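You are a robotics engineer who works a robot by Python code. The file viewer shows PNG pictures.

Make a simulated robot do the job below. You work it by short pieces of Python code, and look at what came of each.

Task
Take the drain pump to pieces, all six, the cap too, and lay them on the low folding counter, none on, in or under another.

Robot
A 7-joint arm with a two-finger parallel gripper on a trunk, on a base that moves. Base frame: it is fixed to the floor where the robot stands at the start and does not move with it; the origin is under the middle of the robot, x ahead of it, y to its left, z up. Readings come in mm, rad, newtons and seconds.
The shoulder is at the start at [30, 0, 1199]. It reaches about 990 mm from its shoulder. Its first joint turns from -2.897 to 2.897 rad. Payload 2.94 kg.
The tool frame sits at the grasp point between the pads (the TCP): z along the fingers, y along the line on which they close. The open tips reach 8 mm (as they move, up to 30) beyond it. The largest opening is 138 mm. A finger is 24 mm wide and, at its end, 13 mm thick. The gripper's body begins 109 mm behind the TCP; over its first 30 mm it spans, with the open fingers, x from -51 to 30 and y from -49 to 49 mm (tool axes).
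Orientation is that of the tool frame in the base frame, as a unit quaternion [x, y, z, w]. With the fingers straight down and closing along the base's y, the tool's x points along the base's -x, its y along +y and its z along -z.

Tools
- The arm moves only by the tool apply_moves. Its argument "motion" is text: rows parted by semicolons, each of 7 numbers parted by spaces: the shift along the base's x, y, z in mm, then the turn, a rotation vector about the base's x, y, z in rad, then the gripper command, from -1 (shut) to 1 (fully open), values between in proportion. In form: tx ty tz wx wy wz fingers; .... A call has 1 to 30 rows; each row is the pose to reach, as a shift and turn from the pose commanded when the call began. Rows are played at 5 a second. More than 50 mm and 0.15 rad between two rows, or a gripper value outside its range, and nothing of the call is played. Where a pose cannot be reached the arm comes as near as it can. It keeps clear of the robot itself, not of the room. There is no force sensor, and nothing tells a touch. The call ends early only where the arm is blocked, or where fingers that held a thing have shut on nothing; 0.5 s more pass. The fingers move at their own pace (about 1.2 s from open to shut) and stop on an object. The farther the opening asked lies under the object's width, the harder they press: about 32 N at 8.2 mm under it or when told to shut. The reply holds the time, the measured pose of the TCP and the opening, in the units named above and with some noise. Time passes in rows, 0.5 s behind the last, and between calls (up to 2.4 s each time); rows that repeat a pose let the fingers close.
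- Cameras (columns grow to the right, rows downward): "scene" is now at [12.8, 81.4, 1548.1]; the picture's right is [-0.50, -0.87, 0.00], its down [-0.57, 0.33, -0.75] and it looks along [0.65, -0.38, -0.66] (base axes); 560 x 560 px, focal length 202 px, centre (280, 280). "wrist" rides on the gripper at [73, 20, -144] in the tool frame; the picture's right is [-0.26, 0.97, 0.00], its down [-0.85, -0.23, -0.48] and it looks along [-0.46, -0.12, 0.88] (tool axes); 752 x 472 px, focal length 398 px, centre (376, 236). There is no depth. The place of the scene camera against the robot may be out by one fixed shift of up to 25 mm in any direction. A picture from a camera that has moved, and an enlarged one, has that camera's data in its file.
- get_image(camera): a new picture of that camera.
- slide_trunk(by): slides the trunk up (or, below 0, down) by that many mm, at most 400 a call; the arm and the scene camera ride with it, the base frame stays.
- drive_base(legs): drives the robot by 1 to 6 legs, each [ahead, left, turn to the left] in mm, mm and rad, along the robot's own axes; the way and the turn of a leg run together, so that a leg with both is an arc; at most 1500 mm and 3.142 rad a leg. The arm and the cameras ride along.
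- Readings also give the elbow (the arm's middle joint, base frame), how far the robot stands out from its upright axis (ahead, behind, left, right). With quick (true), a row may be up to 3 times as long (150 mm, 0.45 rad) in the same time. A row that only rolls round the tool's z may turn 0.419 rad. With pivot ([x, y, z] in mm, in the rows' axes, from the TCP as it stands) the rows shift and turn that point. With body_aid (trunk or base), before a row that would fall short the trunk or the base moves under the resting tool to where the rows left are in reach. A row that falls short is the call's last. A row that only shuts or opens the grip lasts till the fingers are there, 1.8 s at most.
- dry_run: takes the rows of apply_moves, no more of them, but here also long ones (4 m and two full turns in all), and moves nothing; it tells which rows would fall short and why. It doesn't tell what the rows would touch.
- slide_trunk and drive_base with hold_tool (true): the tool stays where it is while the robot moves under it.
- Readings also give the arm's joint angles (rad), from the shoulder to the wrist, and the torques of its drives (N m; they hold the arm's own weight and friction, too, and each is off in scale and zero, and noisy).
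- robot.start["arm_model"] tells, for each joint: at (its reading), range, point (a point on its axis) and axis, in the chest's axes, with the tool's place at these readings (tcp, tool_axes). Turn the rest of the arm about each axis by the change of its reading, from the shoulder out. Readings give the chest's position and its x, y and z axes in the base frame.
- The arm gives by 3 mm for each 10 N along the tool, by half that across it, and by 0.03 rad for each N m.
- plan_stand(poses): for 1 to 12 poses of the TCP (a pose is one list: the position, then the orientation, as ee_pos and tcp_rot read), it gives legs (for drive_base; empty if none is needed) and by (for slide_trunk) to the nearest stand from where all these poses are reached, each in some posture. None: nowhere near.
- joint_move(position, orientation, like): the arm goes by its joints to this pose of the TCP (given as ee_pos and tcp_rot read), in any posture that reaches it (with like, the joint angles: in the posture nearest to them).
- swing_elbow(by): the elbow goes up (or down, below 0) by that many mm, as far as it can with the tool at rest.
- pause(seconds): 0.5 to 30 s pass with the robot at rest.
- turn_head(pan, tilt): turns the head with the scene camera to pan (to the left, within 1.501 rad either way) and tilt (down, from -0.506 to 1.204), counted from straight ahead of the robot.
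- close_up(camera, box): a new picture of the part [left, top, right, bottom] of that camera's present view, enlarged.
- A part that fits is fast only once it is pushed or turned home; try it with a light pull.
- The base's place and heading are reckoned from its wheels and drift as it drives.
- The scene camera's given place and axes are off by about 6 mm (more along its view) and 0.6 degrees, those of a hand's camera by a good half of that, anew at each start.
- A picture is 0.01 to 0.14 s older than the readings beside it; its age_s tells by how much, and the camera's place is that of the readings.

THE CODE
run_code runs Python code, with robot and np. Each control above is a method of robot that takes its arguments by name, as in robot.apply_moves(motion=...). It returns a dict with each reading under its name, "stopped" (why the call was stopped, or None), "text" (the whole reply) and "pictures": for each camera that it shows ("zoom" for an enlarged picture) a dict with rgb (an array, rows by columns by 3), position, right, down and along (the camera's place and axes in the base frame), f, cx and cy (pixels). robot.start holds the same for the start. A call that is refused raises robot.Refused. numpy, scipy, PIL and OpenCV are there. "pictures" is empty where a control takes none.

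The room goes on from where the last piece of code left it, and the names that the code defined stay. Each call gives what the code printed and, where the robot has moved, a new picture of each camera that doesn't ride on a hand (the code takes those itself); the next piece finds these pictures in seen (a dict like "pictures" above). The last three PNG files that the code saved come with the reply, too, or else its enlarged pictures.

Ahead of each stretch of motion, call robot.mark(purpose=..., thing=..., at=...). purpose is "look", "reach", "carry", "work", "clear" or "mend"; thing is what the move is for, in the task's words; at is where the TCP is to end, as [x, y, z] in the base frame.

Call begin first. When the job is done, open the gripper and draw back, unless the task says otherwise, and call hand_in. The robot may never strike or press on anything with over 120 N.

Request:
begin()

```text
The code runs in /workdir/runs/start0.
time_s: 0.0
ee_pos: [257.6, -328.0, 1189.5]
tcp_rot: [0.0, 1.0, -0.001, 0.001]
width: 137.8
joint angles: [0.435, 0.087, -0.559, 1.864, 0.049, 1.204, -1.011]
joint torques: [-0.66, -10.21, -1.59, -7.47, 0.09, 0.06, -0.01]
elbow: [77.6, -43.3, 1554.1]
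trunk travel left (down, up): [-419.0, 34.0]
robot x, y, heading: [-0.8, -0.2, 0.003]
stands out: [309.0, 283.0, 283.0, 421.0]
chest position: [-1.3, -0.2, 1199.6]
chest axes: [[1.0, 0.0, 0.0], [0.0, 1.0, 0.0], [0.0, 0.0, 1.0]]
head pan, tilt: [-0.524, 0.721]
at 0 s; pictures: scene
```

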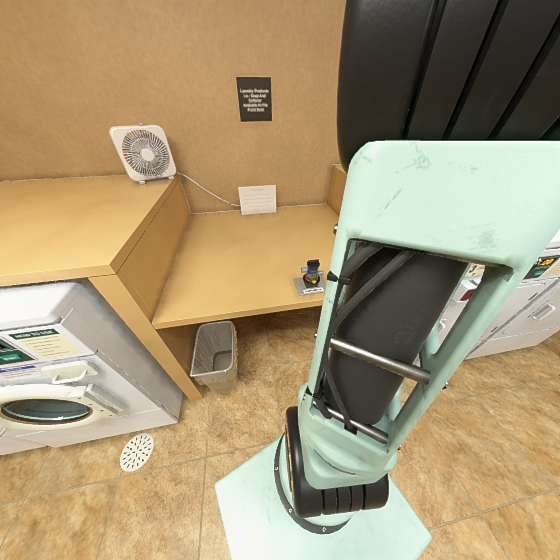

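```python
print(robot.start.keys())
print(robot.start['text'])
print(robot.start['arm_model'])
p=robot.start['pictures']['scene']
print({k:v for k,v in p.items() if k!='rgb'})
r=robot.close_up(camera='scene',box=[280,240,350,310])
z1=r['pictures']['zoom']
print({k:v for k,v in z1.items() if k!='rgb'}, z1['rgb'].shape)
r=robot.close_up(camera='scene',box=[225,170,290,235])
r=robot.get_image(camera='wrist')
w0=r['pictures']['wrist']
print({k:v for k,v in w0.items() if k!='rgb'})
```

```text
dict_keys(['stopped', 'text', 'time_s', 'ee_pos', 'tcp_rot', 'width', 'joint angles', 'joint torques', 'elbow', 'trunk travel left (down, up)', 'robot x, y, heading', 'stands out', 'chest position', 'chest axes', 'head pan, tilt', 'pictures', 'arm_model'])
time_s: 0.0
ee_pos: [257.6, -328.0, 1189.5]
tcp_rot: [0.0, 1.0, -0.001, 0.001]
width: 137.8
joint angles: [0.435, 0.087, -0.559, 1.864, 0.049, 1.204, -1.011]
joint torques: [-0.66, -10.21, -1.59, -7.47, 0.09, 0.06, -0.01]
elbow: [77.6, -43.3, 1554.1]
trunk travel left (down, up): [-419.0, 34.0]
robot x, y, heading: [-0.8, -0.2, 0.003]
stands out: [309.0, 283.0, 283.0, 421.0]
chest position: [-1.3, -0.2, 1199.6]
chest axes: [[1.0, 0.0, 0.0], [0.0, 1.0, 0.0], [0.0, 0.0, 1.0]]
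head pan, tilt: [-0.524, 0.721]
{'at': [0.43529, 0.08674, -0.5592, 1.86454, 0.04939, 1.20393, -1.01055], 'range': [[-2.86234, 2.86234], [-1.46608, 2.05949], [-2.56563, 2.56563], [0.03491, 2.56563], [-2.86234, 2.86234], [-2.00713, 2.00713], [-3.00197, 3.00197]], 'point': [[30.0, 0.0, -140.0], [30.0, 0.0, 0.0], [38.5, -4.0, 107.6], [76.8, -41.8, 356.1], [140.3, -139.8, 347.8], [258.4, -328.0, 262.5], [258.4, -328.0, 192.5]], 'axis': [[0.0, 0.0, -1.0], [0.4216, 0.9068, 0.0], [0.0786, -0.0365, 0.9962], [0.8367, 0.5458, -0.046], [0.4961, -0.7907, -0.3587], [0.8471, 0.5314, 0.0002], [0.0001, 0.0001, -1.0]], 'slides': [False, False, False, False, False, False, False], 'tcp': [258.4, -328.0, -9.5], 'tool_axes': [[-1.0, 0.0, -0.0001], [0.0, 1.0, 0.0001], [0.0001, 0.0001, -1.0]]}
{'position': array([  12.8,   81.4, 1548.1]), 'right': array([-0.4999, -0.8661,  0.    ]), 'down': array([-0.572 ,  0.3302, -0.7509]), 'along': array([ 0.6503, -0.3754, -0.6604]), 'f': 201.7, 'cx': 280.0, 'cy': 280.0, 'age_s': 0.055}
{'position': array([  12.8,   81.4, 1548.1]), 'right': array([-0.4999, -0.8661,  0.    ]), 'down': array([-0.572 ,  0.3302, -0.7509]), 'along': array([ 0.6503, -0.3754, -0.6604]), 'f': 1613.7, 'cx': 0.0, 'cy': 320.0, 'age_s': 0.055} (560, 560, 3)
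{'position': array([ 187.5, -308. , 1334. ]), 'right': array([ 2.625e-01,  9.650e-01, -2.000e-04]), 'down': array([ 0.8482, -0.2306,  0.4769]), 'along': array([ 0.4601, -0.1254, -0.8789]), 'f': 397.5, 'cx': 376.0, 'cy': 236.0, 'age_s': 0.053}
at 0 s; pictures: 002_zoom.png, 003_zoom.png
```

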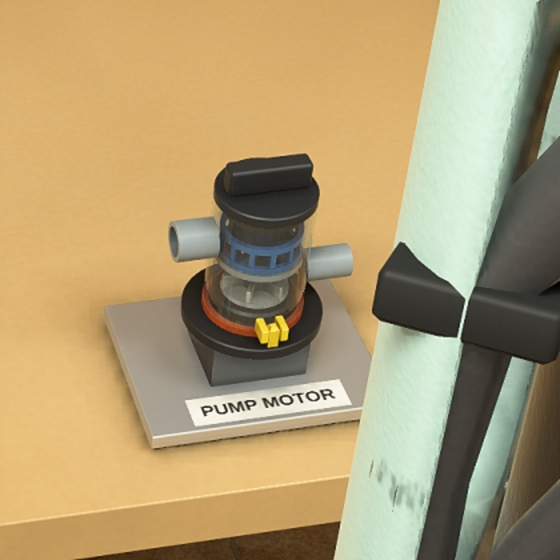

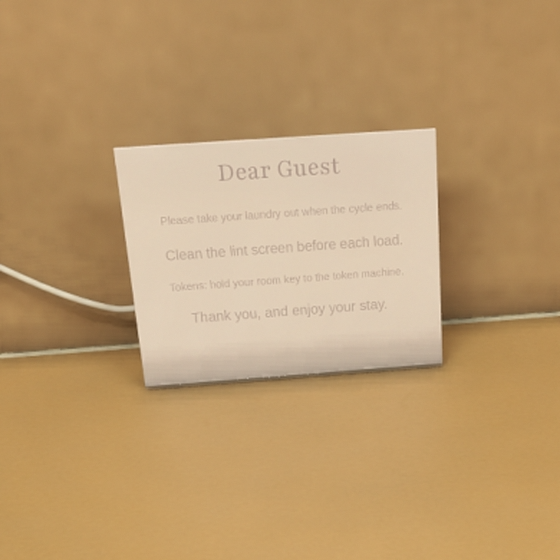

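```python
from PIL import Image
def save(p,name,scale=1):
    im=Image.fromarray(np.asarray(p['rgb']).astype(np.uint8))
    if scale!=1: im=im.resize((int(im.width*scale),int(im.height*scale)),Image.LANCZOS)
    im.save(name)
save(w0,'w0.png')
r=robot.close_up(camera='scene',box=[295,255,331,291])
z2=r['pictures']['zoom'];save(z2,'z2.png',1.6)
```

```text
at 0 s; pictures: w0.png, z2.png
```

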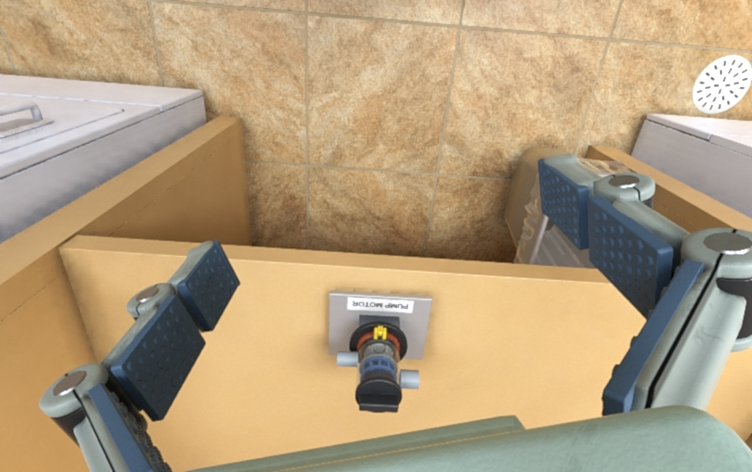

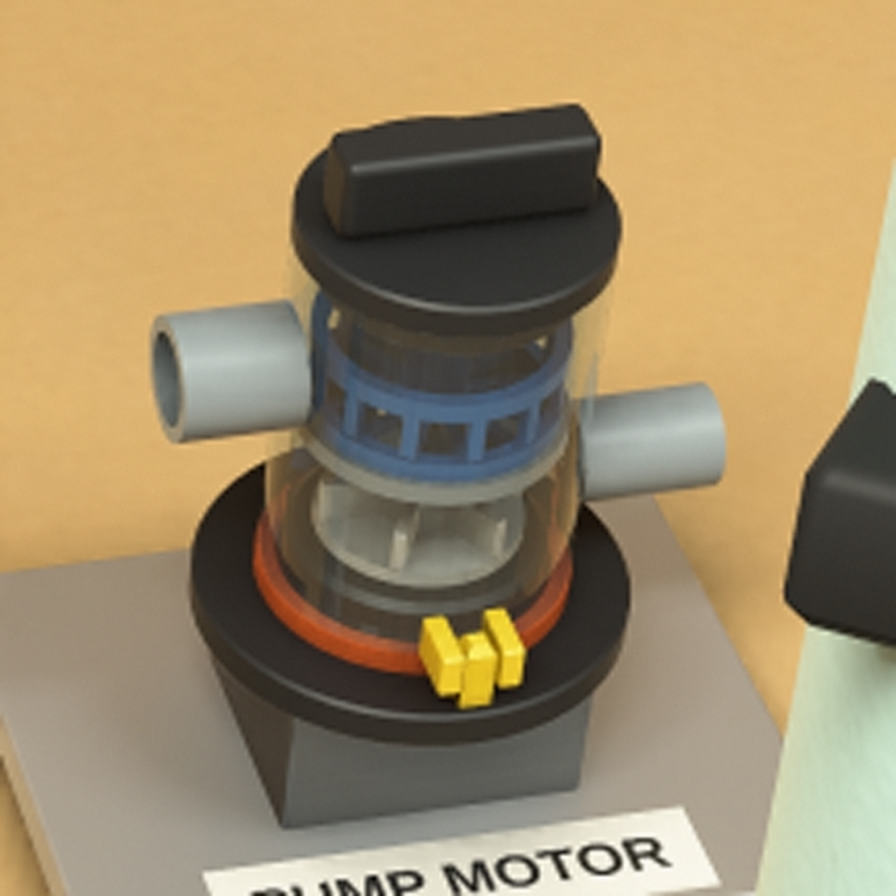

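```python
r=robot.close_up(camera='wrist',box=[315,285,445,420])
z3=r['pictures']['zoom'];save(z3,'z3.png',1.6)
print({k:v for k,v in z3.items() if k!='rgb'}, z3['rgb'].shape)
print({k:v for k,v in z2.items() if k!='rgb'}, z2['rgb'].shape)
```

```text
{'position': array([ 187.5, -308. , 1334. ]), 'right': array([ 2.625e-01,  9.650e-01, -2.000e-04]), 'down': array([ 0.8482, -0.2306,  0.4769]), 'along': array([ 0.4601, -0.1254, -0.8789]), 'f': 1389.7, 'cx': 362.0, 'cy': -171.3, 'age_s': 0.053} (472, 752, 3)
{'position': array([  12.8,   81.4, 1548.1]), 'right': array([-0.4999, -0.8661,  0.    ]), 'down': array([-0.572 ,  0.3302, -0.7509]), 'along': array([ 0.6503, -0.3754, -0.6604]), 'f': 3137.8, 'cx': -233.3, 'cy': 388.9, 'age_s': 0.055} (560, 560, 3)
at 0 s; pictures: z3.png
```

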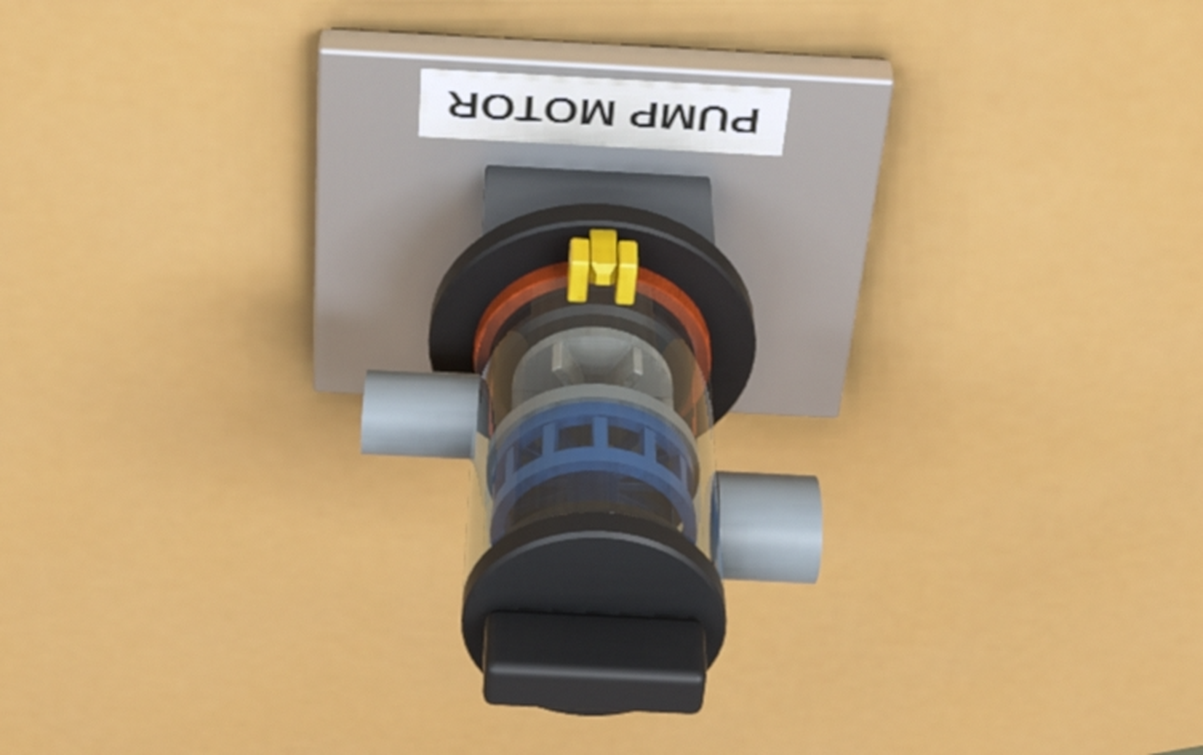

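```python
def ray(p,u,v,s=1):
    u=u/s;v=v/s
    d=np.array(p['along'])+np.array(p['right'])*(u-p['cx'])/p['f']+np.array(p['down'])*(v-p['cy'])/p['f']
    return np.array(p['position'],float),d/np.linalg.norm(d)
def tri(*rays):
    A=np.zeros((3,3));b=np.zeros(3)
    for o,d in rays:
        M=np.eye(3)-np.outer(d,d);A+=M;b+=M@o
    x=np.linalg.solve(A,b)
    return x.round(1),[round(float(np.linalg.norm(np.cross(x-o,d))),1) for o,d in rays]
def onz(p,u,v,z,s=1):
    o,d=ray(p,u,v,s);return o+d*(z-o[2])/d[2]
def proj(p,x,s=1):
    d=np.array(x,float)-p['position'];z=d@p['along']
    return np.stack([p['cx']+p['f']*(d@p['right'])/z,p['cy']+p['f']*(d@p['down'])/z],-1)*s
np.set_printoptions(suppress=True,precision=3,linewidth=150)
pairs={'plate front-left top':((z1,152,437,1),(z3,892,82,1.6)),
'plate front-left bottom':((z1,155,447,1),(z3,889,62,1.6)),
'plate back-left':((z1,105,307,1),(z3,838,416,1.6)),
'label fl':((z1,194,426,1),(z3,790,88,1.6)),
'label fr':((z1,351,404,1),(z3,420,69,1.6)),
'label bl':((z1,185,400,1),(z3,783,156,1.6)),
'label br':((z1,338,379,1),(z3,418,136,1.6)),
'motor fl':((z2,283,828,1.6),(z3,710,177,1.6)),
'motor fr':((z2,579,789,1.6),(z3,486,166,1.6)),
'bar top fl':((z2,350,166,1.6),(z3,703,677,1.6)),
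'bar top fr':((z2,598,137,1.6),(z3,486,667,1.6)),
'bar top bl':((z2,335,133,1.6),(z3,700,712,1.6)),
'bar top br':((z2,582,104,1.6),(z3,486,703,1.6)),
'bar bot fl':((z2,343,236,1.6),(z3,703,623,1.6)),
'bar bot fr':((z2,592,208,1.6),(z3,488,613,1.6)),
'yellow mid bottom':((z2,477,706,1.6),(z3,604,230,1.6)),
'left pipe end c':((z2,169,378,1.6),(z3,820,530,1.6)),
}
for k,(a,b) in pairs.items():
    print(k,*tri(ray(*a),ray(*b)))
```

```text
plate front-left top [ 539.6 -322.9  882.6] [3.0, 3.0]
plate front-left bottom [ 535.9 -322.5  878.5] [3.5, 3.5]
plate back-left [ 645.7 -359.4  886.3] [2.5, 2.5]
label fl [ 533.4 -347.9  884.4] [3.0, 3.0]
label fr [ 498.8 -434.5  889.8] [3.5, 3.5]
label bl [ 551.5 -354.   887.4] [3.1, 3.1]
label br [ 518.4 -440.8  890.6] [3.2, 3.2]
motor fl [ 552.5 -373.4  888.4] [3.0, 3.0]
motor fr [ 531.  -426.6  891.7] [3.4, 3.4]
bar top fl [ 567.7 -385.3 1027.2] [0.3, 0.3]
bar top fr [ 550.9 -426.5 1029.1] [0.3, 0.3]
bar top bl [ 576.2 -388.1 1028.3] [0.6, 0.6]
bar top br [ 558.6 -428.6 1031. ] [0.6, 0.6]
bar bot fl [ 566.7 -384.4 1013.8] [1.1, 1.1]
bar bot fr [ 549.8 -426.3 1015.5] [1.3, 1.3]
yellow mid bottom [ 527.9 -395.1  929.3] [2.8, 2.8]
left pipe end c [ 581.  -359.5  982.4] [1.6, 1.6]
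at 0 s; pictures: none, as the robot has not moved
```

```python
s0=robot.start['pictures']['scene']
n=np.array([0.929,-0.371,0]);t=np.array([0.371,0.929,0])
def nt(x): return np.array([x@n,x@t,x[2]]).round(0)
for nm,uv in {'fl':(152,323),'bl':(191,213),'br':(328,204),'front mid':(320,300),'card l':(241,214),'card r':(276,212)}.items():
    x=onz(s0,*uv,878);print(nm,x.round(0),nt(x))
for nm,uv in {'fr':(60,249),'front':(600,281)}.items():
    x=onz(w0,*uv,878);print(nm,x.round(0),nt(x))
for nm,uv in {'bin bottom':(222,394),'left leg':(195,398),'washer':(178,423),'base corner1':(215,483),'base corner2':(432,538)}.items():
    x=onz(s0,*uv,0);print(nm,x.round(0),nt(x))
for z in (250,350):
  for nm,uv in {'bin top fr':(236,370),'bin top fl':(191,375)}.items():
    x=onz(s0,*uv,z);print(nm,x.round(0),nt(x))
x=onz(w0,243,118,0);print('partition',x,nt(x))
from scipy.spatial.transform import Rotation as R
def Rdown(ang):
    x=np.array([np.cos(ang),np.sin(ang),0]);z=np.array([0,0,-1.]);return R.from_matrix(np.c_[x,np.cross(z,x),z])
P=[[565,-407,1150,*Rdown(np.radians(68)).as_quat()],[565,-407,950,*Rdown(np.radians(158)).as_quat()],[750,-50,910,*Rdown(np.radians(158)).as_quat()]]
print(robot.plan_stand(poses=[[float(a) for a in p] for p in P])['text'])
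```

```text
fl [703. 281. 878.] [549. 522. 878.]
bl [1743.  -86.  878.] [1651.  566.  878.]
br [ 1339. -1172.   878.] [1678. -592.  878.]
front mid [ 464. -388.  878.] [ 575. -188.  878.]
card l [1522. -429.  878.] [1573.  166.  878.]
card r [1416. -691.  878.] [1572. -117.  878.]
fr [ 335. -784.  878.] [ 602. -604.  878.]
front [577. -91. 878.] [570. 129. 878.]
bin bottom [685. 167.   0.] [574. 410.   0.]
left leg [754. 339.   0.] [575. 594.   0.]
washer [659. 466.   0.] [439. 678.   0.]
base corner1 [270. 339.   0.] [125. 416.   0.]
base corner2 [-425. -497.   -0.] [-210. -619.   -0.]
bin top fr [670.  30. 250.] [611. 277. 250.]
bin top fl [783. 289. 250.] [620. 559. 250.]
bin top fr [620.  34. 350.] [563. 262. 350.]
bin top fl [723. 273. 350.] [571. 522. 350.]
partition [ 345.003 -804.556    0.   ] [ 619. -619.    0.]
legs: [[150.0, -75.0, 0.0]]
by: 0.0
at 0 s; pictures: scene
```

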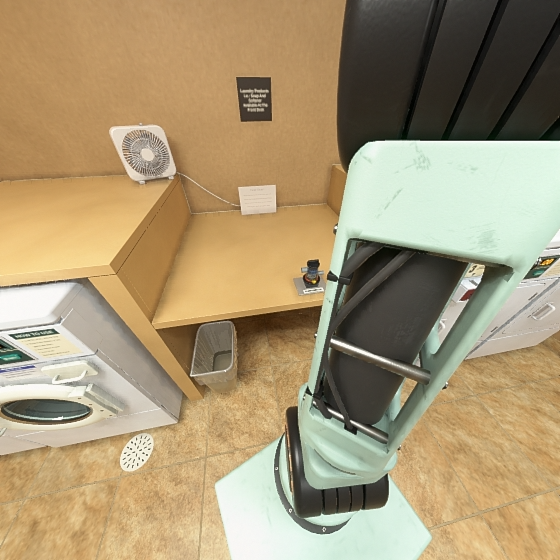

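```python
robot.mark(purpose='reach',thing='drain pump cap',at=[428,-398,1190])
r=robot.drive_base(legs=[[170,-70,0]])
print(r['text'])
st=r
w1=robot.get_image(camera='wrist')['pictures']['wrist'];save(w1,'w1.png')
c=proj(w1,[565,-407,960]);print(c)
```

```text
time_s: 1.8
ee_pos: [423.8, -398.9, 1189.9]
tcp_rot: [0.0, 1.0, -0.001, 0.001]
width: 137.8
joint angles: [0.435, 0.087, -0.559, 1.864, 0.049, 1.204, -1.011]
joint torques: [-0.69, -9.92, -1.59, -7.98, 0.08, 0.06, 0.0]
elbow: [242.2, -114.5, 1557.6]
trunk travel left (down, up): [-419.0, 34.0]
robot x, y, heading: [164.8, -71.4, 0.003]
stands out: [310.0, 283.0, 283.0, 421.0]
chest position: [166.8, -70.8, 1198.7]
chest axes: [[1.0, -0.0006, -0.0002], [0.0006, 1.0, 0.0], [0.0002, 0.0, 1.0]]
head pan, tilt: [-0.524, 0.721]
[403.786 244.087]
at 2 s; pictures: scene, w1.png
```

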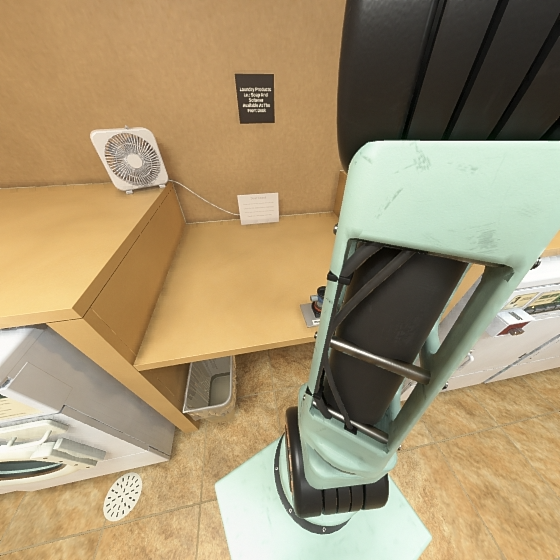

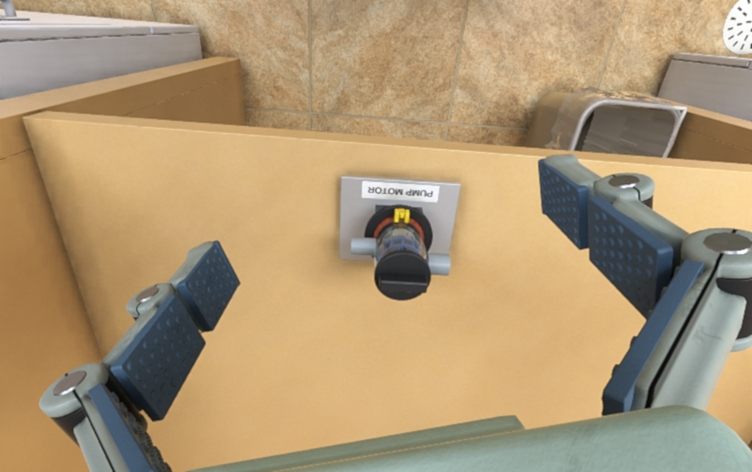

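```python
def zoom(cam,box,name,scale=1.6):
    z=robot.close_up(camera=cam,box=[int(round(b)) for b in box])['pictures']['zoom'];save(z,name,scale);return z
z4=zoom('wrist',[330,170,470,305],'z4.png')
```

```text
at 2 s; pictures: z4.png
```

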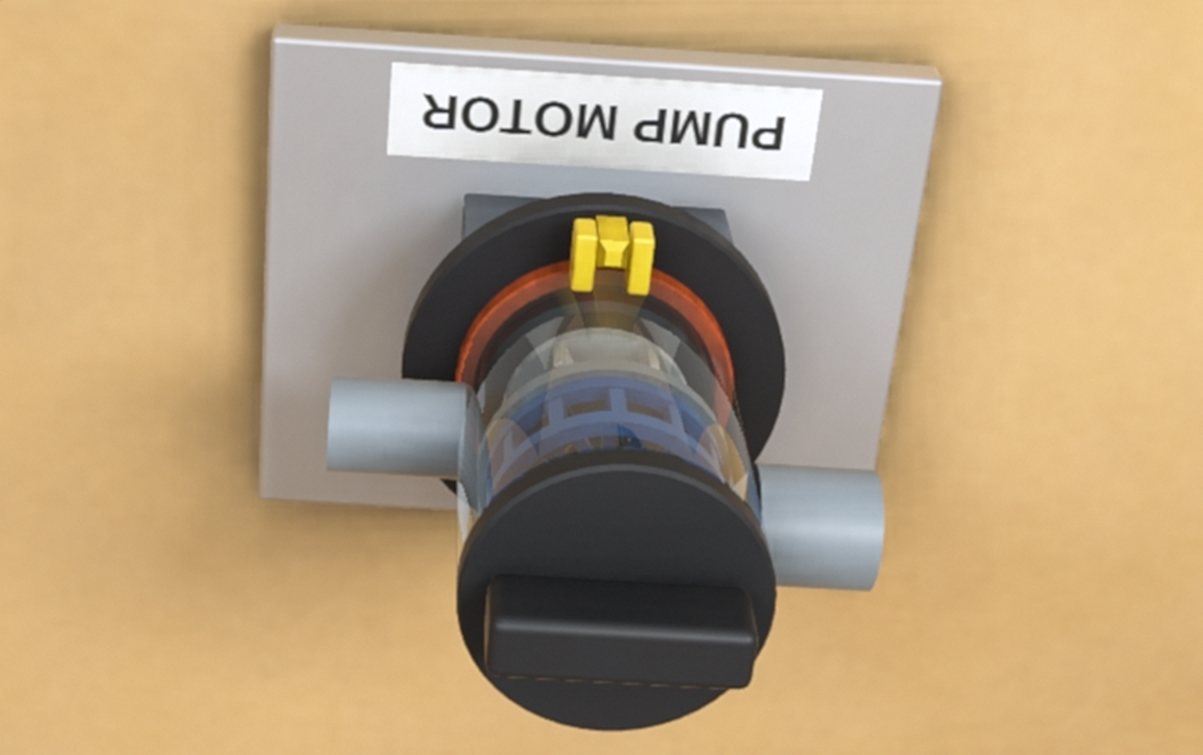

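```python
pairs={'plate fl top':((z4,941,82,1.6),(z3,892,82,1.6)),
'plate fr top':((z4,274,39,1.6),(z3,321,50,1.6)),
'plate br':((z4,261,497,1.6),(z3,314,390,1.6)),
'label fl':((z4,823,89,1.6),(z3,790,88,1.6)),
'label fr':((z4,392,62,1.6),(z3,420,69,1.6)),
'label bl':((z4,810,181,1.6),(z3,783,156,1.6)),
'label br':((z4,387,155,1.6),(z3,418,136,1.6)),
'bar top fl':((z4,754,639,1.6),(z3,703,677,1.6)),
'bar top fr':((z4,491,624,1.6),(z3,486,667,1.6)),
'bar top bl':((z4,749,687,1.6),(z3,700,712,1.6)),
'bar top br':((z4,488,673,1.6),(z3,486,703,1.6)),
'bar bot fl':((z4,745,588,1.6),(z3,703,623,1.6)),
'bar bot fr':((z4,493,576,1.6),(z3,488,613,1.6)),
}
for k,(a,b) in pairs.items():
    print(k,*tri(ray(*a),ray(*b)))
g=robot.get_image(camera='wrist');print(g.keys(),g['text'])
for i in range(4): print(robot.get_image(camera='wrist')['pictures']['wrist']['position'])
cmd={'p':np.array(st['ee_pos'],float),'a':np.pi+0.0006,'w':138.}
def gv(w): return float(np.clip(w/69-1,-1,1))
def rows_for(wps,step=45,astep=0.14):
    # wps: list of (pos, angle of tool x, opening, [min rows]); tool points down
    p0,a0,w0_=cmd['p'].copy(),cmd['a'],cmd['w'];rows=[];pp,pa,pw=p0,a0,w0_
    for wp in wps:
        p=np.array(wp[0],float);a=wp[1];w=wp[2];k=wp[3] if len(wp)>3 else 1
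        k=max(k,int(np.ceil(np.linalg.norm(p-pp)/step)),int(np.ceil(abs(a-pa)/astep-1e-9)))
        for i in range(1,k+1):
            s=i/k;rows.append([*(pp+(p-pp)*s-p0),0,0,pa+(a-pa)*s-a0,gv(pw+(w-pw)*s)])
        pp,pa,pw=p,a,w
    return rows,(pp,pa,pw)
def txt(rows): return '; '.join(' '.join('%.4f'%v for v in r) for r in rows)
rows,_=rows_for([([565,-407,1110],np.radians(-22),75)])
print(len(rows));print(robot.dry_run(motion=txt(rows))['text'])
```

```text
plate fl top [ 552.6 -324.6  870. ] [1.4, 1.4]
plate fr top [ 504.  -464.5  870.3] [1.3, 1.3]
plate br [ 614.3 -502.8  872.8] [1.1, 1.1]
label fl [ 546.8 -350.4  871.1] [1.3, 1.3]
label fr [ 515.2 -440.9  872.2] [1.1, 1.1]
label bl [ 567.8 -357.2  871.5] [1.5, 1.5]
label br [ 536.5 -448.2  871.5] [1.1, 1.1]
bar top fl [ 586.8 -390.3 1011.6] [1.1, 1.1]
bar top fr [ 571.1 -434.2 1012.1] [1.1, 1.1]
bar top bl [ 595.7 -393.2 1013. ] [1.1, 1.1]
bar top br [ 580.2 -437.  1013.6] [1.3, 1.3]
bar bot fl [ 584.2 -389.6  999.8] [1.6, 1.6]
bar bot fr [ 569.3 -433.5  999.8] [0.9, 0.9]
dict_keys(['stopped', 'text', 'taken', 'pictures']) taken
[ 352.7 -379.6 1334.7]
[ 352.7 -379.6 1334.7]
[ 352.7 -379.6 1334.7]
[ 352.7 -379.6 1334.7]
26
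every row is in reach
at 2 s; pictures: scene
```

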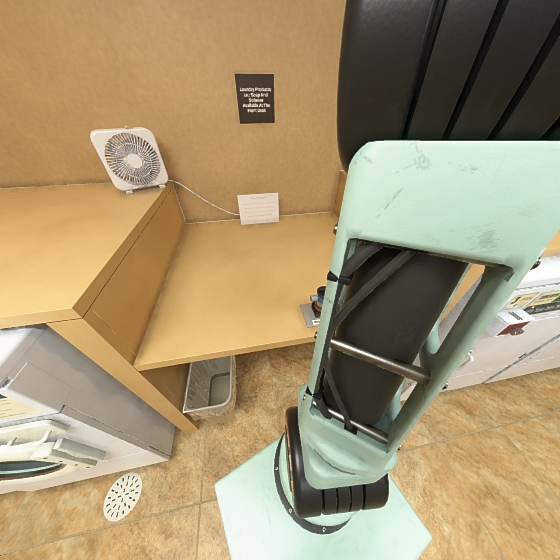

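```python
log=[]
def move(wps,step=45,astep=0.14,show=True,**kw):
    global st
    rows,(p,a,w)=rows_for(wps,step,astep)
    assert len(rows)<=30,len(rows)
    r=robot.apply_moves(motion=txt(rows),**kw)
    cmd.update(p=p,a=a,w=w);st=r;log.append((dict(cmd),r))
    if show: rep(r)
    return r
def rep(r):
    M=R.from_quat(r['tcp_rot']).as_matrix()
    print('stopped',r['stopped'],'| cmd',cmd['p'].round(1),round(np.degrees(cmd['a']),1),cmd['w'],'| meas',r['ee_pos'],round(np.degrees(np.arctan2(M[1,0],M[0,0])),1),'z',M[:2,2].round(3),'w',r['width'])
    print('  q',r['joint angles'],'tau',r['joint torques'])
def wpic(name,scale=1.6):
    p=robot.get_image(camera='wrist')['pictures']['wrist'];save(p,name,scale);p['st']=st;return p
robot.mark(purpose='reach',thing='drain pump cap',at=[583,-413,1030])
r=move([([520,-407,1135],np.radians(85),105)])
print(r['text']);print(r['pictures'].keys())
w2=wpic('w2.png',1)
c=proj(w2,[583,-413,945]);print(c)
z5=zoom('wrist',[c[0]-140,c[1]-90,c[0]+140,c[1]+90],'z5.png')
```

```text
stopped None | cmd [ 520. -407. 1135.] 85.0 105 | meas [519.8, -407.4, 1134.0] 84.7 z [ 0.001 -0.004] w 104.9
  q [0.257, 0.365, -0.682, 1.738, 0.251, 1.127, 0.646] tau [-0.63, -14.46, -3.2, -6.98, 0.18, -0.03, -0.04]
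time_s: 4.6
ee_pos: [519.8, -407.4, 1134.0]
tcp_rot: [0.739, 0.674, -0.001, 0.002]
width: 104.9
joint angles: [0.257, 0.365, -0.682, 1.738, 0.251, 1.127, 0.646]
joint torques: [-0.63, -14.46, -3.2, -6.98, 0.18, -0.03, -0.04]
elbow: [337.8, -131.6, 1525.9]
joints allow a turn about the tool's z of: [2.967, -3.84]
trunk travel left (down, up): [-419.0, 34.0]
robot x, y, heading: [165.3, -71.6, 0.003]
stands out: [430.0, 283.0, 283.0, 389.0]
chest position: [167.2, -70.9, 1198.7]
chest axes: [[1.0, -0.0006, 0.0], [0.0006, 1.0, 0.0], [0.0, 0.0, 1.0]]
head pan, tilt: [-0.524, 0.721]
dict_keys([])
[448.512 103.948]
at 5 s; pictures: scene, w2.png, z5.png
```

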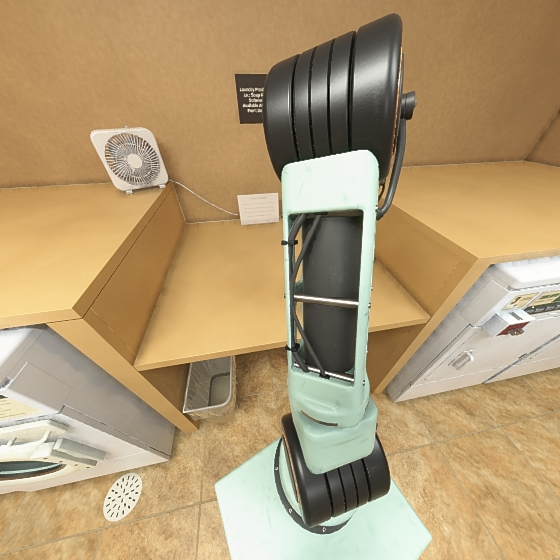

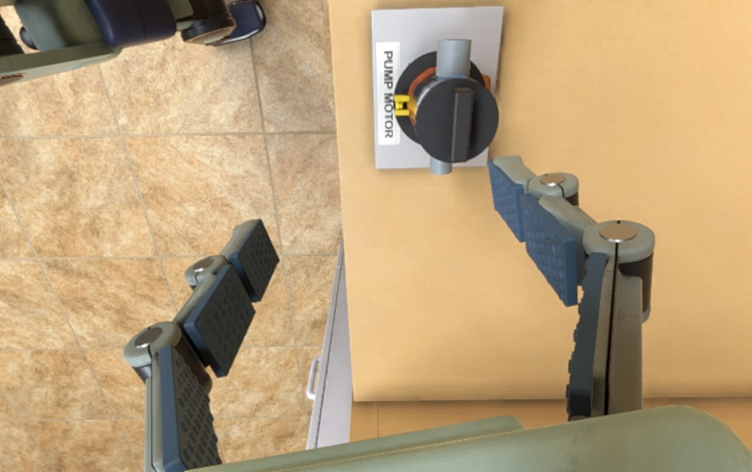

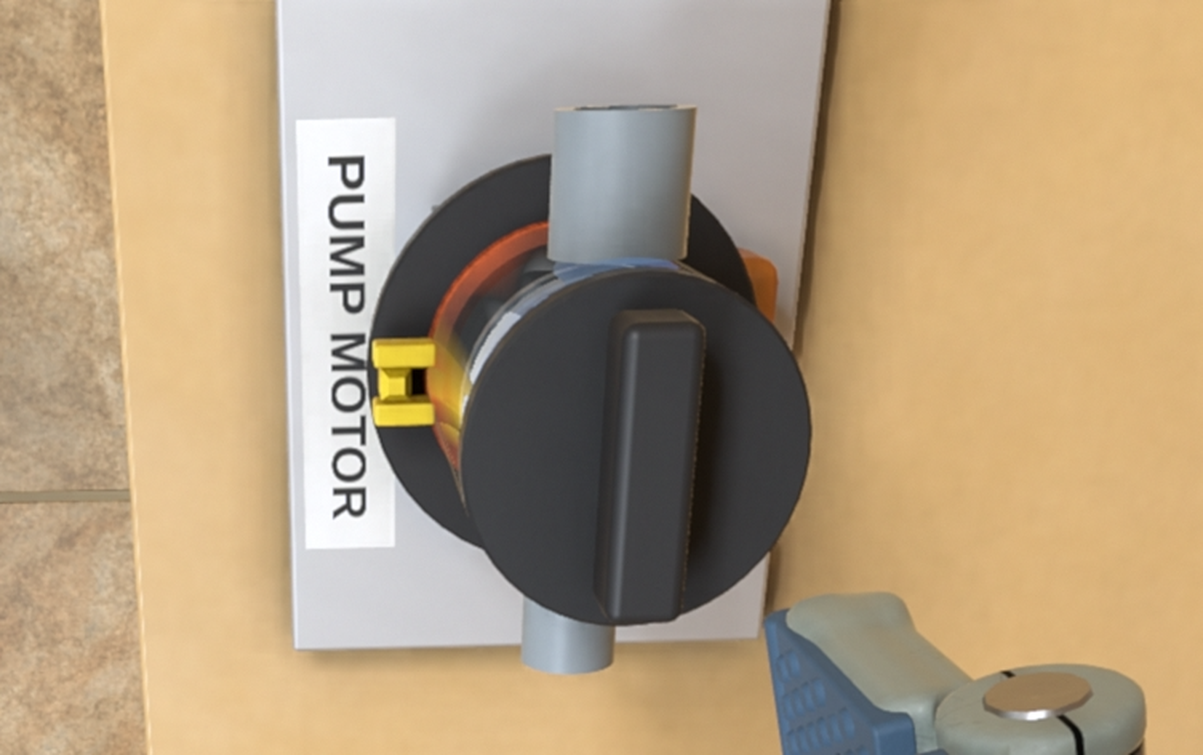

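```python
r=move([([583,-413,1085],np.radians(-19.5),72)])
w3=wpic('w3.png',1)
c=proj(w3,[583,-413,965]);print(c)
z6=zoom('wrist',[c[0]-160,c[1]-100,c[0]+160,c[1]+100],'z6.png')
```

```text
stopped None | cmd [ 583. -413. 1085.] -19.5 72 | meas [583.7, -413.7, 1084.2] -19.7 z [-0.002  0.   ] w 71.7
  q [0.045, 0.695, -0.997, 1.614, 0.618, 1.182, 2.304] tau [-0.94, -16.77, -6.57, -5.93, -0.01, -0.08, -0.02]
[378.72  148.652]
at 8 s; pictures: scene, w3.png, z6.png
```

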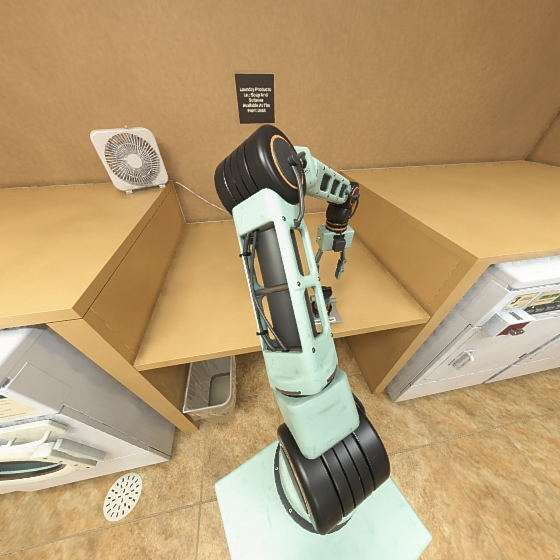

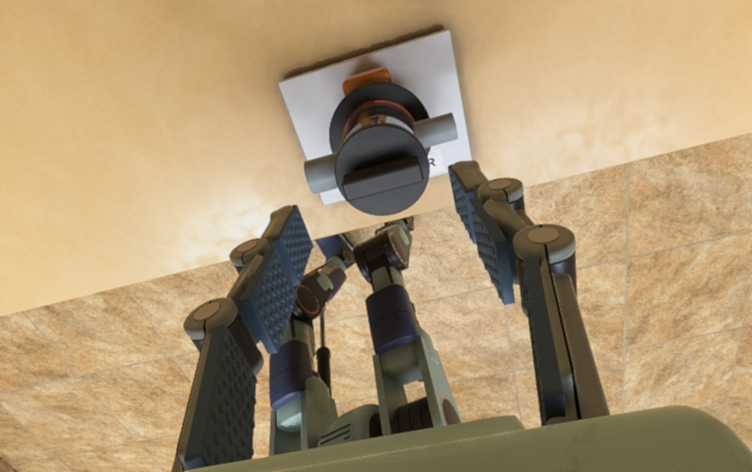

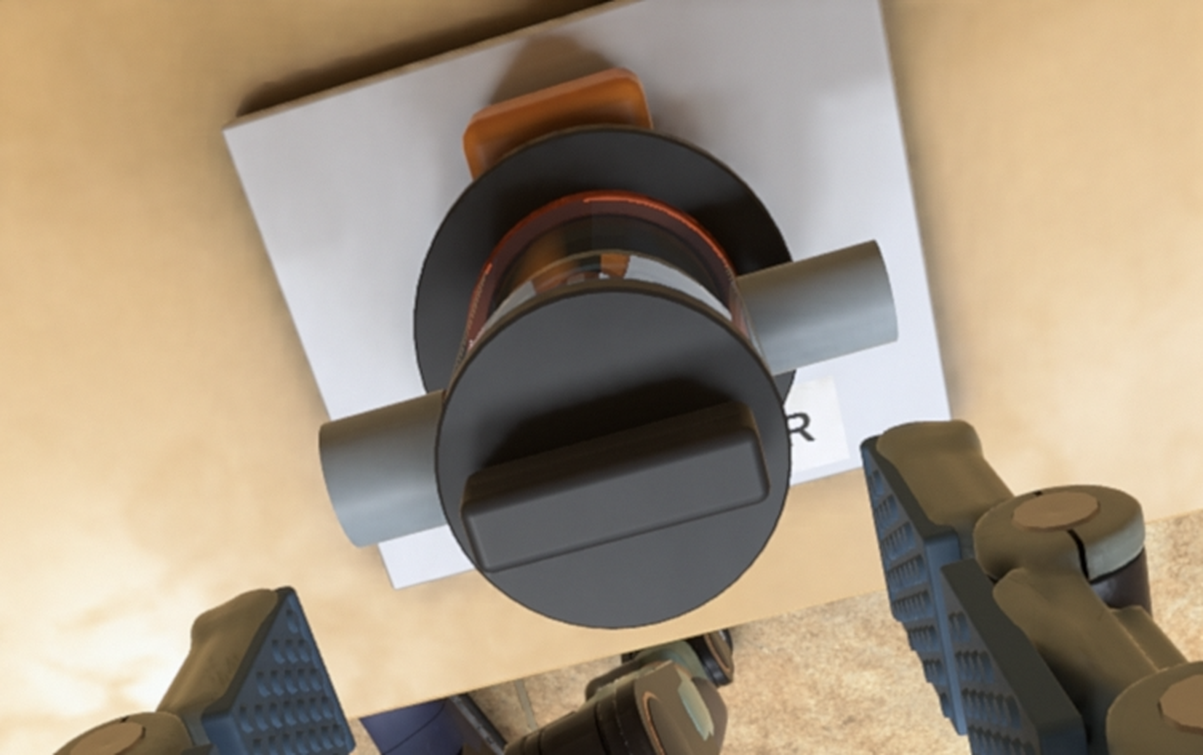

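```python
fl=zoom('wrist',[160,195,400,360],'fl.png')
fr=zoom('wrist',[380,150,620,315],'fr.png')
save(w3,'w3.png',1.6)
```

```text
at 8 s; pictures: fl.png, fr.png, w3.png
```

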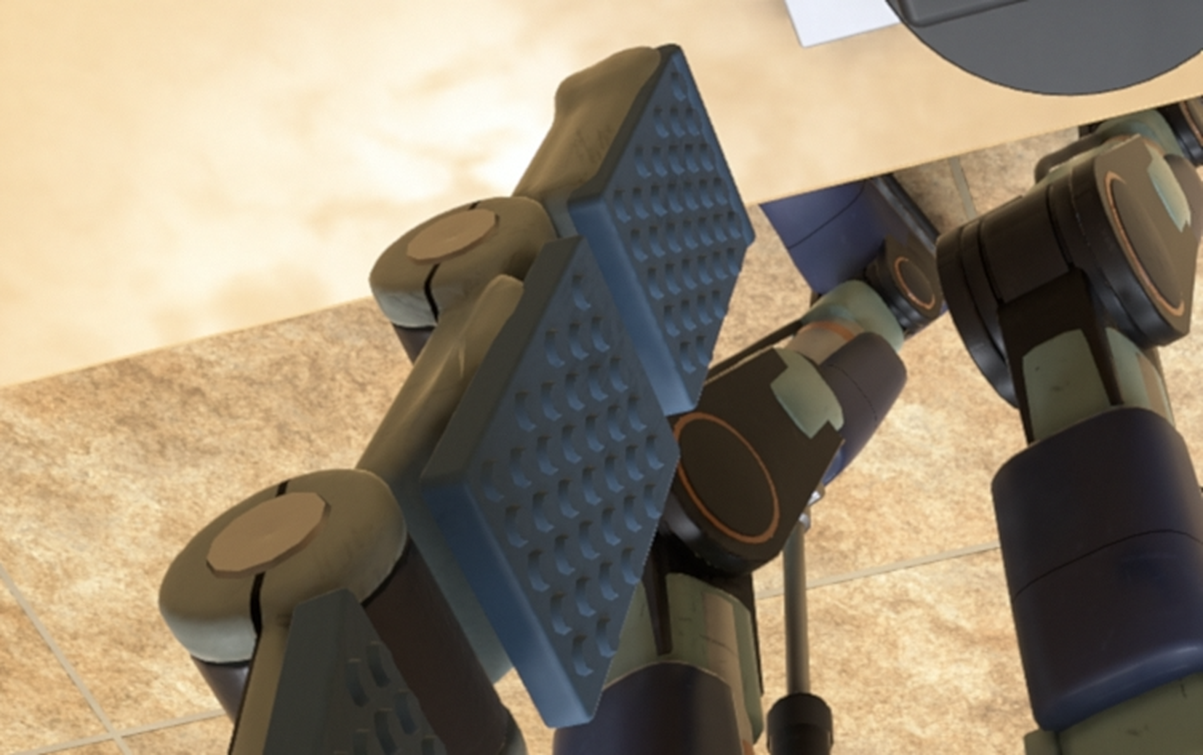

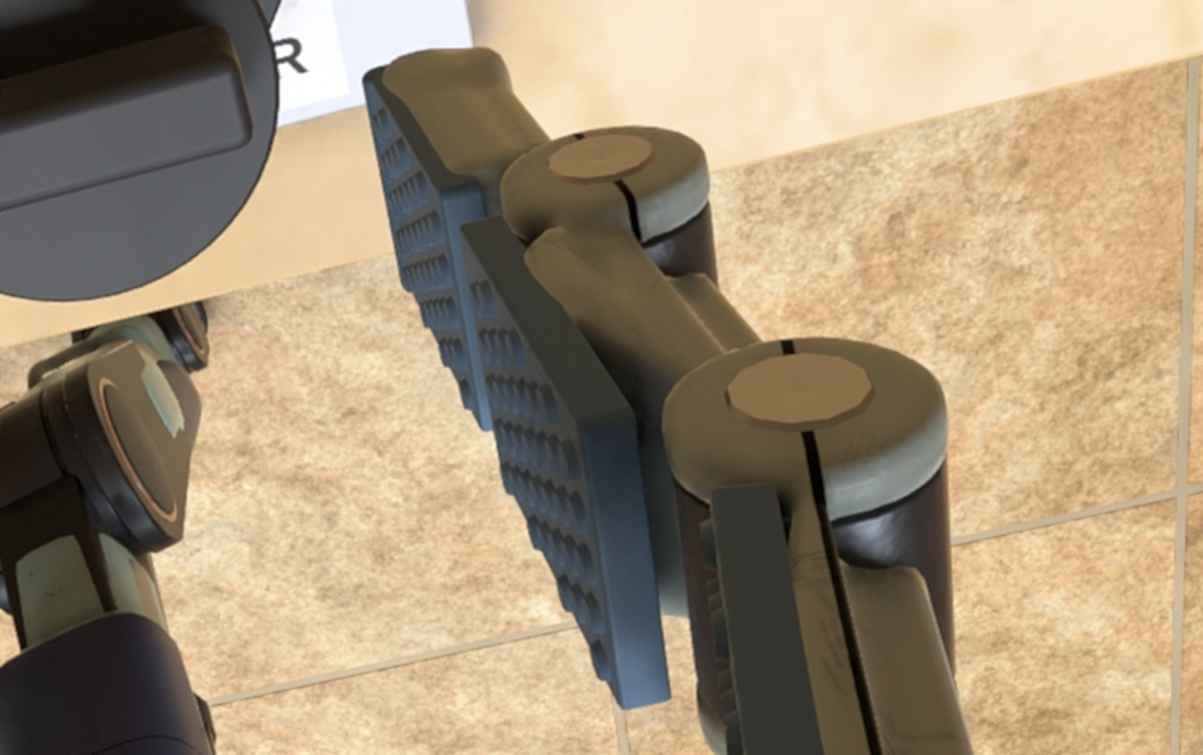

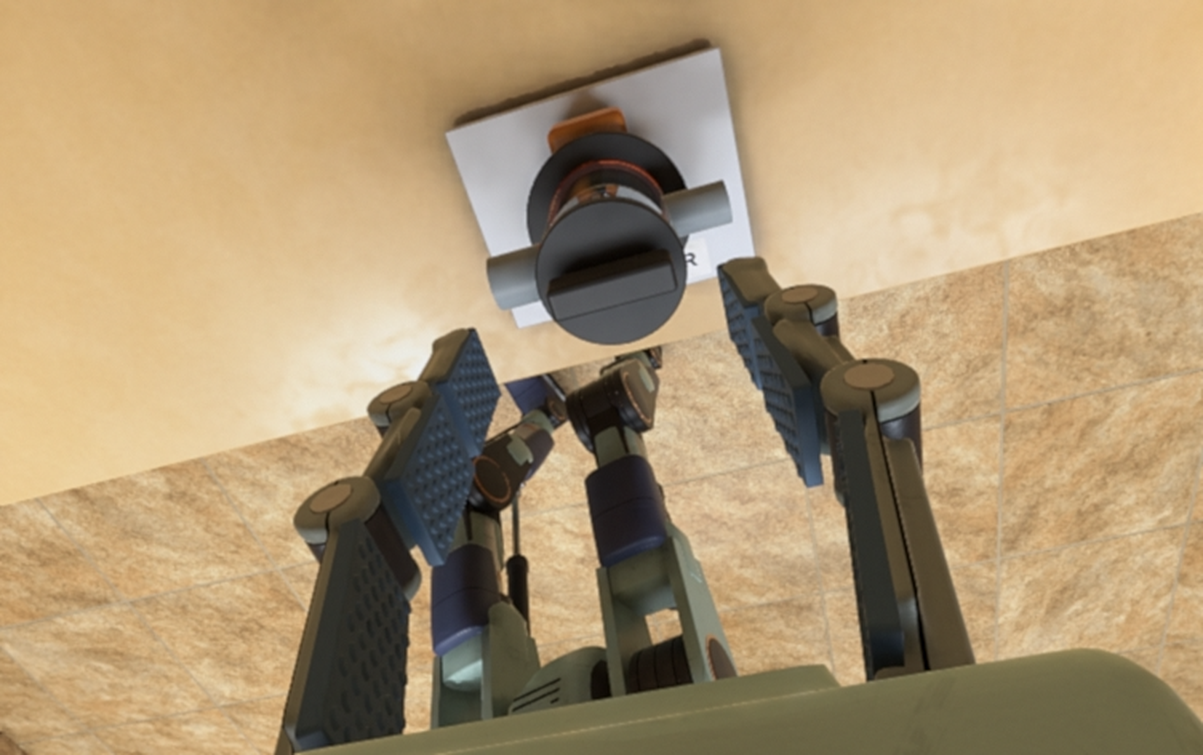

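```python
from scipy.optimize import least_squares
import cv2
def camM(p): 
    M=np.c_[p['right'],p['down'],p['along']];u,_,vt=np.linalg.svd(M);return u@vt
# nominal mount from readings
Ts=[];Rs=[]
for p,s in ((w0,robot.start),(w2,w2['st']),(w3,w3['st'])):
    Rt=R.from_quat(s['tcp_rot']).as_matrix();Ts.append(Rt.T@(p['position']-np.array(s['ee_pos'])));Rs.append(Rt.T@camM(p))
print(np.array(Ts));T0=np.mean(Ts,0);R0=R.from_matrix(np.array(Rs)).mean().as_matrix();print(R0)
views={'A':[z3,w0],'B':[z4,w1],'C':[z5,w2],'D':[z6,w3]}
obs=[('A',z3,1.6,dict(pfl=(892,82),pfr=(321,50),pbr=(314,390),pbl=(838,416),lfl=(790,88),lfr=(420,69),lbl=(783,156),lbr=(418,136))),
('B',z4,1.6,dict(pfl=(941,82),pfr=(274,39),pbr=(261,497),lfl=(823,89),lfr=(392,62),lbl=(810,181),lbr=(387,155))),
('C',z5,1.6,dict(lfl=(296,120),lbl=(395,118),lfr=(306,548),lbr=(395,547),pfr=(296,648),pbr=(757,637))),
('C',w2,1,dict(pfl=(372,11),pbl=(503,7))),
('D',z6,1.6,dict(pbl=(223,130),pfl=(394,588),lfr=(848,456),lbr=(834,376))),
('D',w3,1.6,dict(pbr=(719,48)))]
circ=[('B',z4,1.6,'cap',[(610,465),(610,730),(457,595),(776,595)]),
('A',z3,1.6,'cap',[(595,535),(463,620),(726,620),(590,716)]),
('C',z5,1.6,'cap',[(812,440),(635,626),(464,450),(635,272)]),
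('D',z6,1.6,'cap',[(610,629),(792,455),(437,460),(610,291)]),
('B',z4,1.6,'fla',[(600,207),(403,370),(785,375)]),
('A',z3,1.6,'fla',[(595,222),(430,340),(756,340)]),
('C',z5,1.6,'fla',[(371,350),(550,154),(483,549),(753,300)]),
('D',z6,1.6,'fla',[(600,128),(415,320),(792,260),(795,375),(424,390)])]
fing=[(fl,1.6,71.7,'e72',[(-1,1,0,679,45),(-1,-1,0,754,240),(-1,1,1,603,198),(-1,-1,1,695,408)]),
(fr,1.6,71.7,'e72',[(1,1,0,362,75),(1,1,1,440,195),(1,-1,1,483,430)]),
(w1,1,137.8,'e138',[(-1,1,0,218,240),(-1,-1,0,240,284),(1,1,0,538,161),(1,-1,0,542,211)]),
(w2,1,104.9,'e105',[(-1,1,0,261,219),(-1,-1,0,279,259),(1,1,0,488,165),(1,-1,0,493,210)])]
par=dict(cx=583,cy=-413,yaw=-0.34,pz=872,pf=-58,pb=58,pw=74,lf=-55,lb=-33,lw=48,capz=1000,capr=29,flaz=920,flar=41,hx=12,pl=25,e72=25,e105=19,e138=8)
def fit():
    global G,cal
    keys=list(par);vk=list(views)
    def unpack(x): return dict(zip(keys,x)),x[len(keys):len(keys)+6],dict(zip(vk,x[len(keys)+6:].reshape(-1,6)))
    def cor(p,c,d):
        Rt=camM(p)@R0.T;M=R.from_rotvec(d[3:]).as_matrix()@Rt@R.from_rotvec(c[3:]).as_matrix()@R0
        return dict(p,position=p['position']+Rt@c[:3]+d[:3],right=M[:,0],down=M[:,1],along=M[:,2])
    def res(x,verbose=False):
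        g,c,dv=unpack(x);o=[];nn=np.array([np.cos(g['yaw']),np.sin(g['yaw']),0]);tt=np.array([-nn[1],nn[0],0]);C=np.array([g['cx'],g['cy'],0])
        for v,p,s,d in obs:
            q=cor(p,c,dv[v])
            for k,uv in d.items():
                X=C+nn*g[k[0]+k[1]]+tt*g[k[0]+'w']*(1 if k[2]=='l' else -1)+[0,0,g['pz']+(0.3 if k[0]=='l' else -0.3)]
                e=(proj(q,X,s)-uv)/(1.5 if k[0]=='l' else 2.);o+=list(e)
        for v,p,s,k,pts in circ:
            q=cor(p,c,dv[v])
            for uv in pts:
                X=onz(q,*uv,g[k+'z'],s);o.append((np.linalg.norm((X-C)[:2])-g[k+'r'])/0.35)
        M=R.from_rotvec(c[3:]).as_matrix()@R0
        for p,s,w,ek,pts in fing:
            q=dict(p,position=T0+c[:3],right=M[:,0],down=M[:,1],along=M[:,2])
            for sy,sx,top,u,v in pts:
                o+=list((proj(q,[sx*g['hx'],sy*w/2,g[ek]-top*g['pl']],s)-(u,v))/(p['f']*s/400*1.0))
        o+=list(c[:3]/4)+list(c[3:]/0.007)+[(g['e138']-8)/1.0]
        for v in vk: o+=list(dv[v][:3]/(np.array([4,4,.5]) if v=='A' else 0.5))+list(dv[v][3:]/(np.array([.002,.002,.005]) if v=='A' else 0.002))
        return np.array(o)
    x0=np.r_[list(par.values()),np.zeros(6+6*len(vk))]
    so=least_squares(res,x0,loss='soft_l1',x_scale='jac');G,cal,dv=unpack(so.x)
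    sd=np.sqrt(np.diag(np.linalg.inv(so.jac.T@so.jac)))
    print({k:(round(float(G[k]),3),round(float(s),2)) for k,s in zip(keys,sd)});print('cal',cal,sd[len(keys):len(keys)+6]);print(dv);print('rms',np.sqrt(np.mean(so.fun**2)),np.abs(so.fun).max())
    return so
so=fit();print(so.fun.round(1))
def C_(p):
    Rt=camM(p)@R0.T;M=Rt@R.from_rotvec(cal[3:]).as_matrix()@R0
    return dict(p,position=p['position']+Rt@cal[:3],right=M[:,0],down=M[:,1],along=M[:,2])
def T_(p):
    M=R.from_rotvec(cal[3:]).as_matrix()@R0
    return dict(p,position=T0+cal[:3],right=M[:,0],down=M[:,1],along=M[:,2])
```

```text
[[  69.811   19.711 -144.68 ]
 [  72.593   21.905 -145.369]
 [  73.137   17.631 -144.838]]
[[-0.262 -0.849 -0.458]
 [ 0.965 -0.231 -0.124]
 [-0.    -0.475  0.88 ]]
{'cx': (579.635, 0.62), 'cy': (-412.646, 0.54), 'yaw': (-0.33, 0.0), 'pz': (868.294, 2.14), 'pf': (-59.059, 0.36), 'pb': (58.8, 0.45), 'pw': (74.056, 0.35), 'lf': (-55.72, 0.32), 'lb': (-33.767, 0.29), 'lw': (47.993, 0.23), 'capz': (993.866, 1.63), 'capr': (29.139, 0.16), 'flaz': (908.008, 1.93), 'flar': (41.596, 0.2), 'hx': (11.458, 0.19), 'pl': (32.572, 0.98), 'e72': (26.62, 1.35), 'e105': (20.843, 1.27), 'e138': (7.971, 0.97)}
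cal [ 1.976 -0.61   0.338 -0.003  0.006 -0.003] [0.421 0.442 1.083 0.002 0.002 0.003]
{'A': array([-0.007, -1.538, -0.099, -0.   ,  0.   , -0.001]), 'B': array([ 0.194,  0.237,  0.077,  0.002, -0.001,  0.   ]), 'C': array([-0.557, -0.003,  0.063, -0.   ,  0.002, -0.001]), 'D': array([ 0.207, -0.204, -0.042, -0.   , -0.   ,  0.001])}
rms 0.7595336920130067 3.7575518005351913
[-0.   0.  -0.3  0.7  0.8  0.1 -0.5 -0.2  0.6  0.3  0.7 -0.3 -0.9 -0.5  0.2  0.1  0.1  0.1  0.3  0.1  0.2 -0.2  0.   0.5 -0.   0.1 -0.5 -0.2 -0.1
 -0.6 -0.  -0.2  0.1 -0.8  0.2  0.6 -0.2 -0.3 -0.1  0.7  0.1  0.1 -0.2 -0.3  0.1 -0.3 -0.3 -0.1  0.1  0.6  1.   0.7 -1.1 -1.3  0.   0.1  0.6 -0.3
  0.8  0.  -0.8 -0.  -0.2 -0.5  0.6  0.6 -0.3  0.8  0.1 -0.2 -0.1 -1.2 -0.8 -0.2  0.1  0.2 -0.4  0.4 -0.8  1.5  0.1 -1.1  0.9 -0.4  0.   0.   0.9
 -0.2  0.3 -0.4 -1.2  2.  -0.2  1.8  0.1  0.2  0.3 -2.8  1.5 -3.   1.8 -0.   0.3 -0.3 -1.7  0.1 -0.4  0.2  0.7 -0.5 -0.2 -0.1  0.9  0.3 -3.8  1.9
 -1.5  0.5 -0.2  0.1 -0.4  0.9 -0.5 -0.  -0.  -0.4 -0.2 -0.2  0.2 -0.1  0.4  0.5  0.2  0.8 -0.3  0.2 -1.1 -0.   0.1 -0.   1.  -0.3  0.4 -0.4 -0.1
 -0.1 -0.2  0.3]
at 8 s; pictures: none, as the robot has not moved
```

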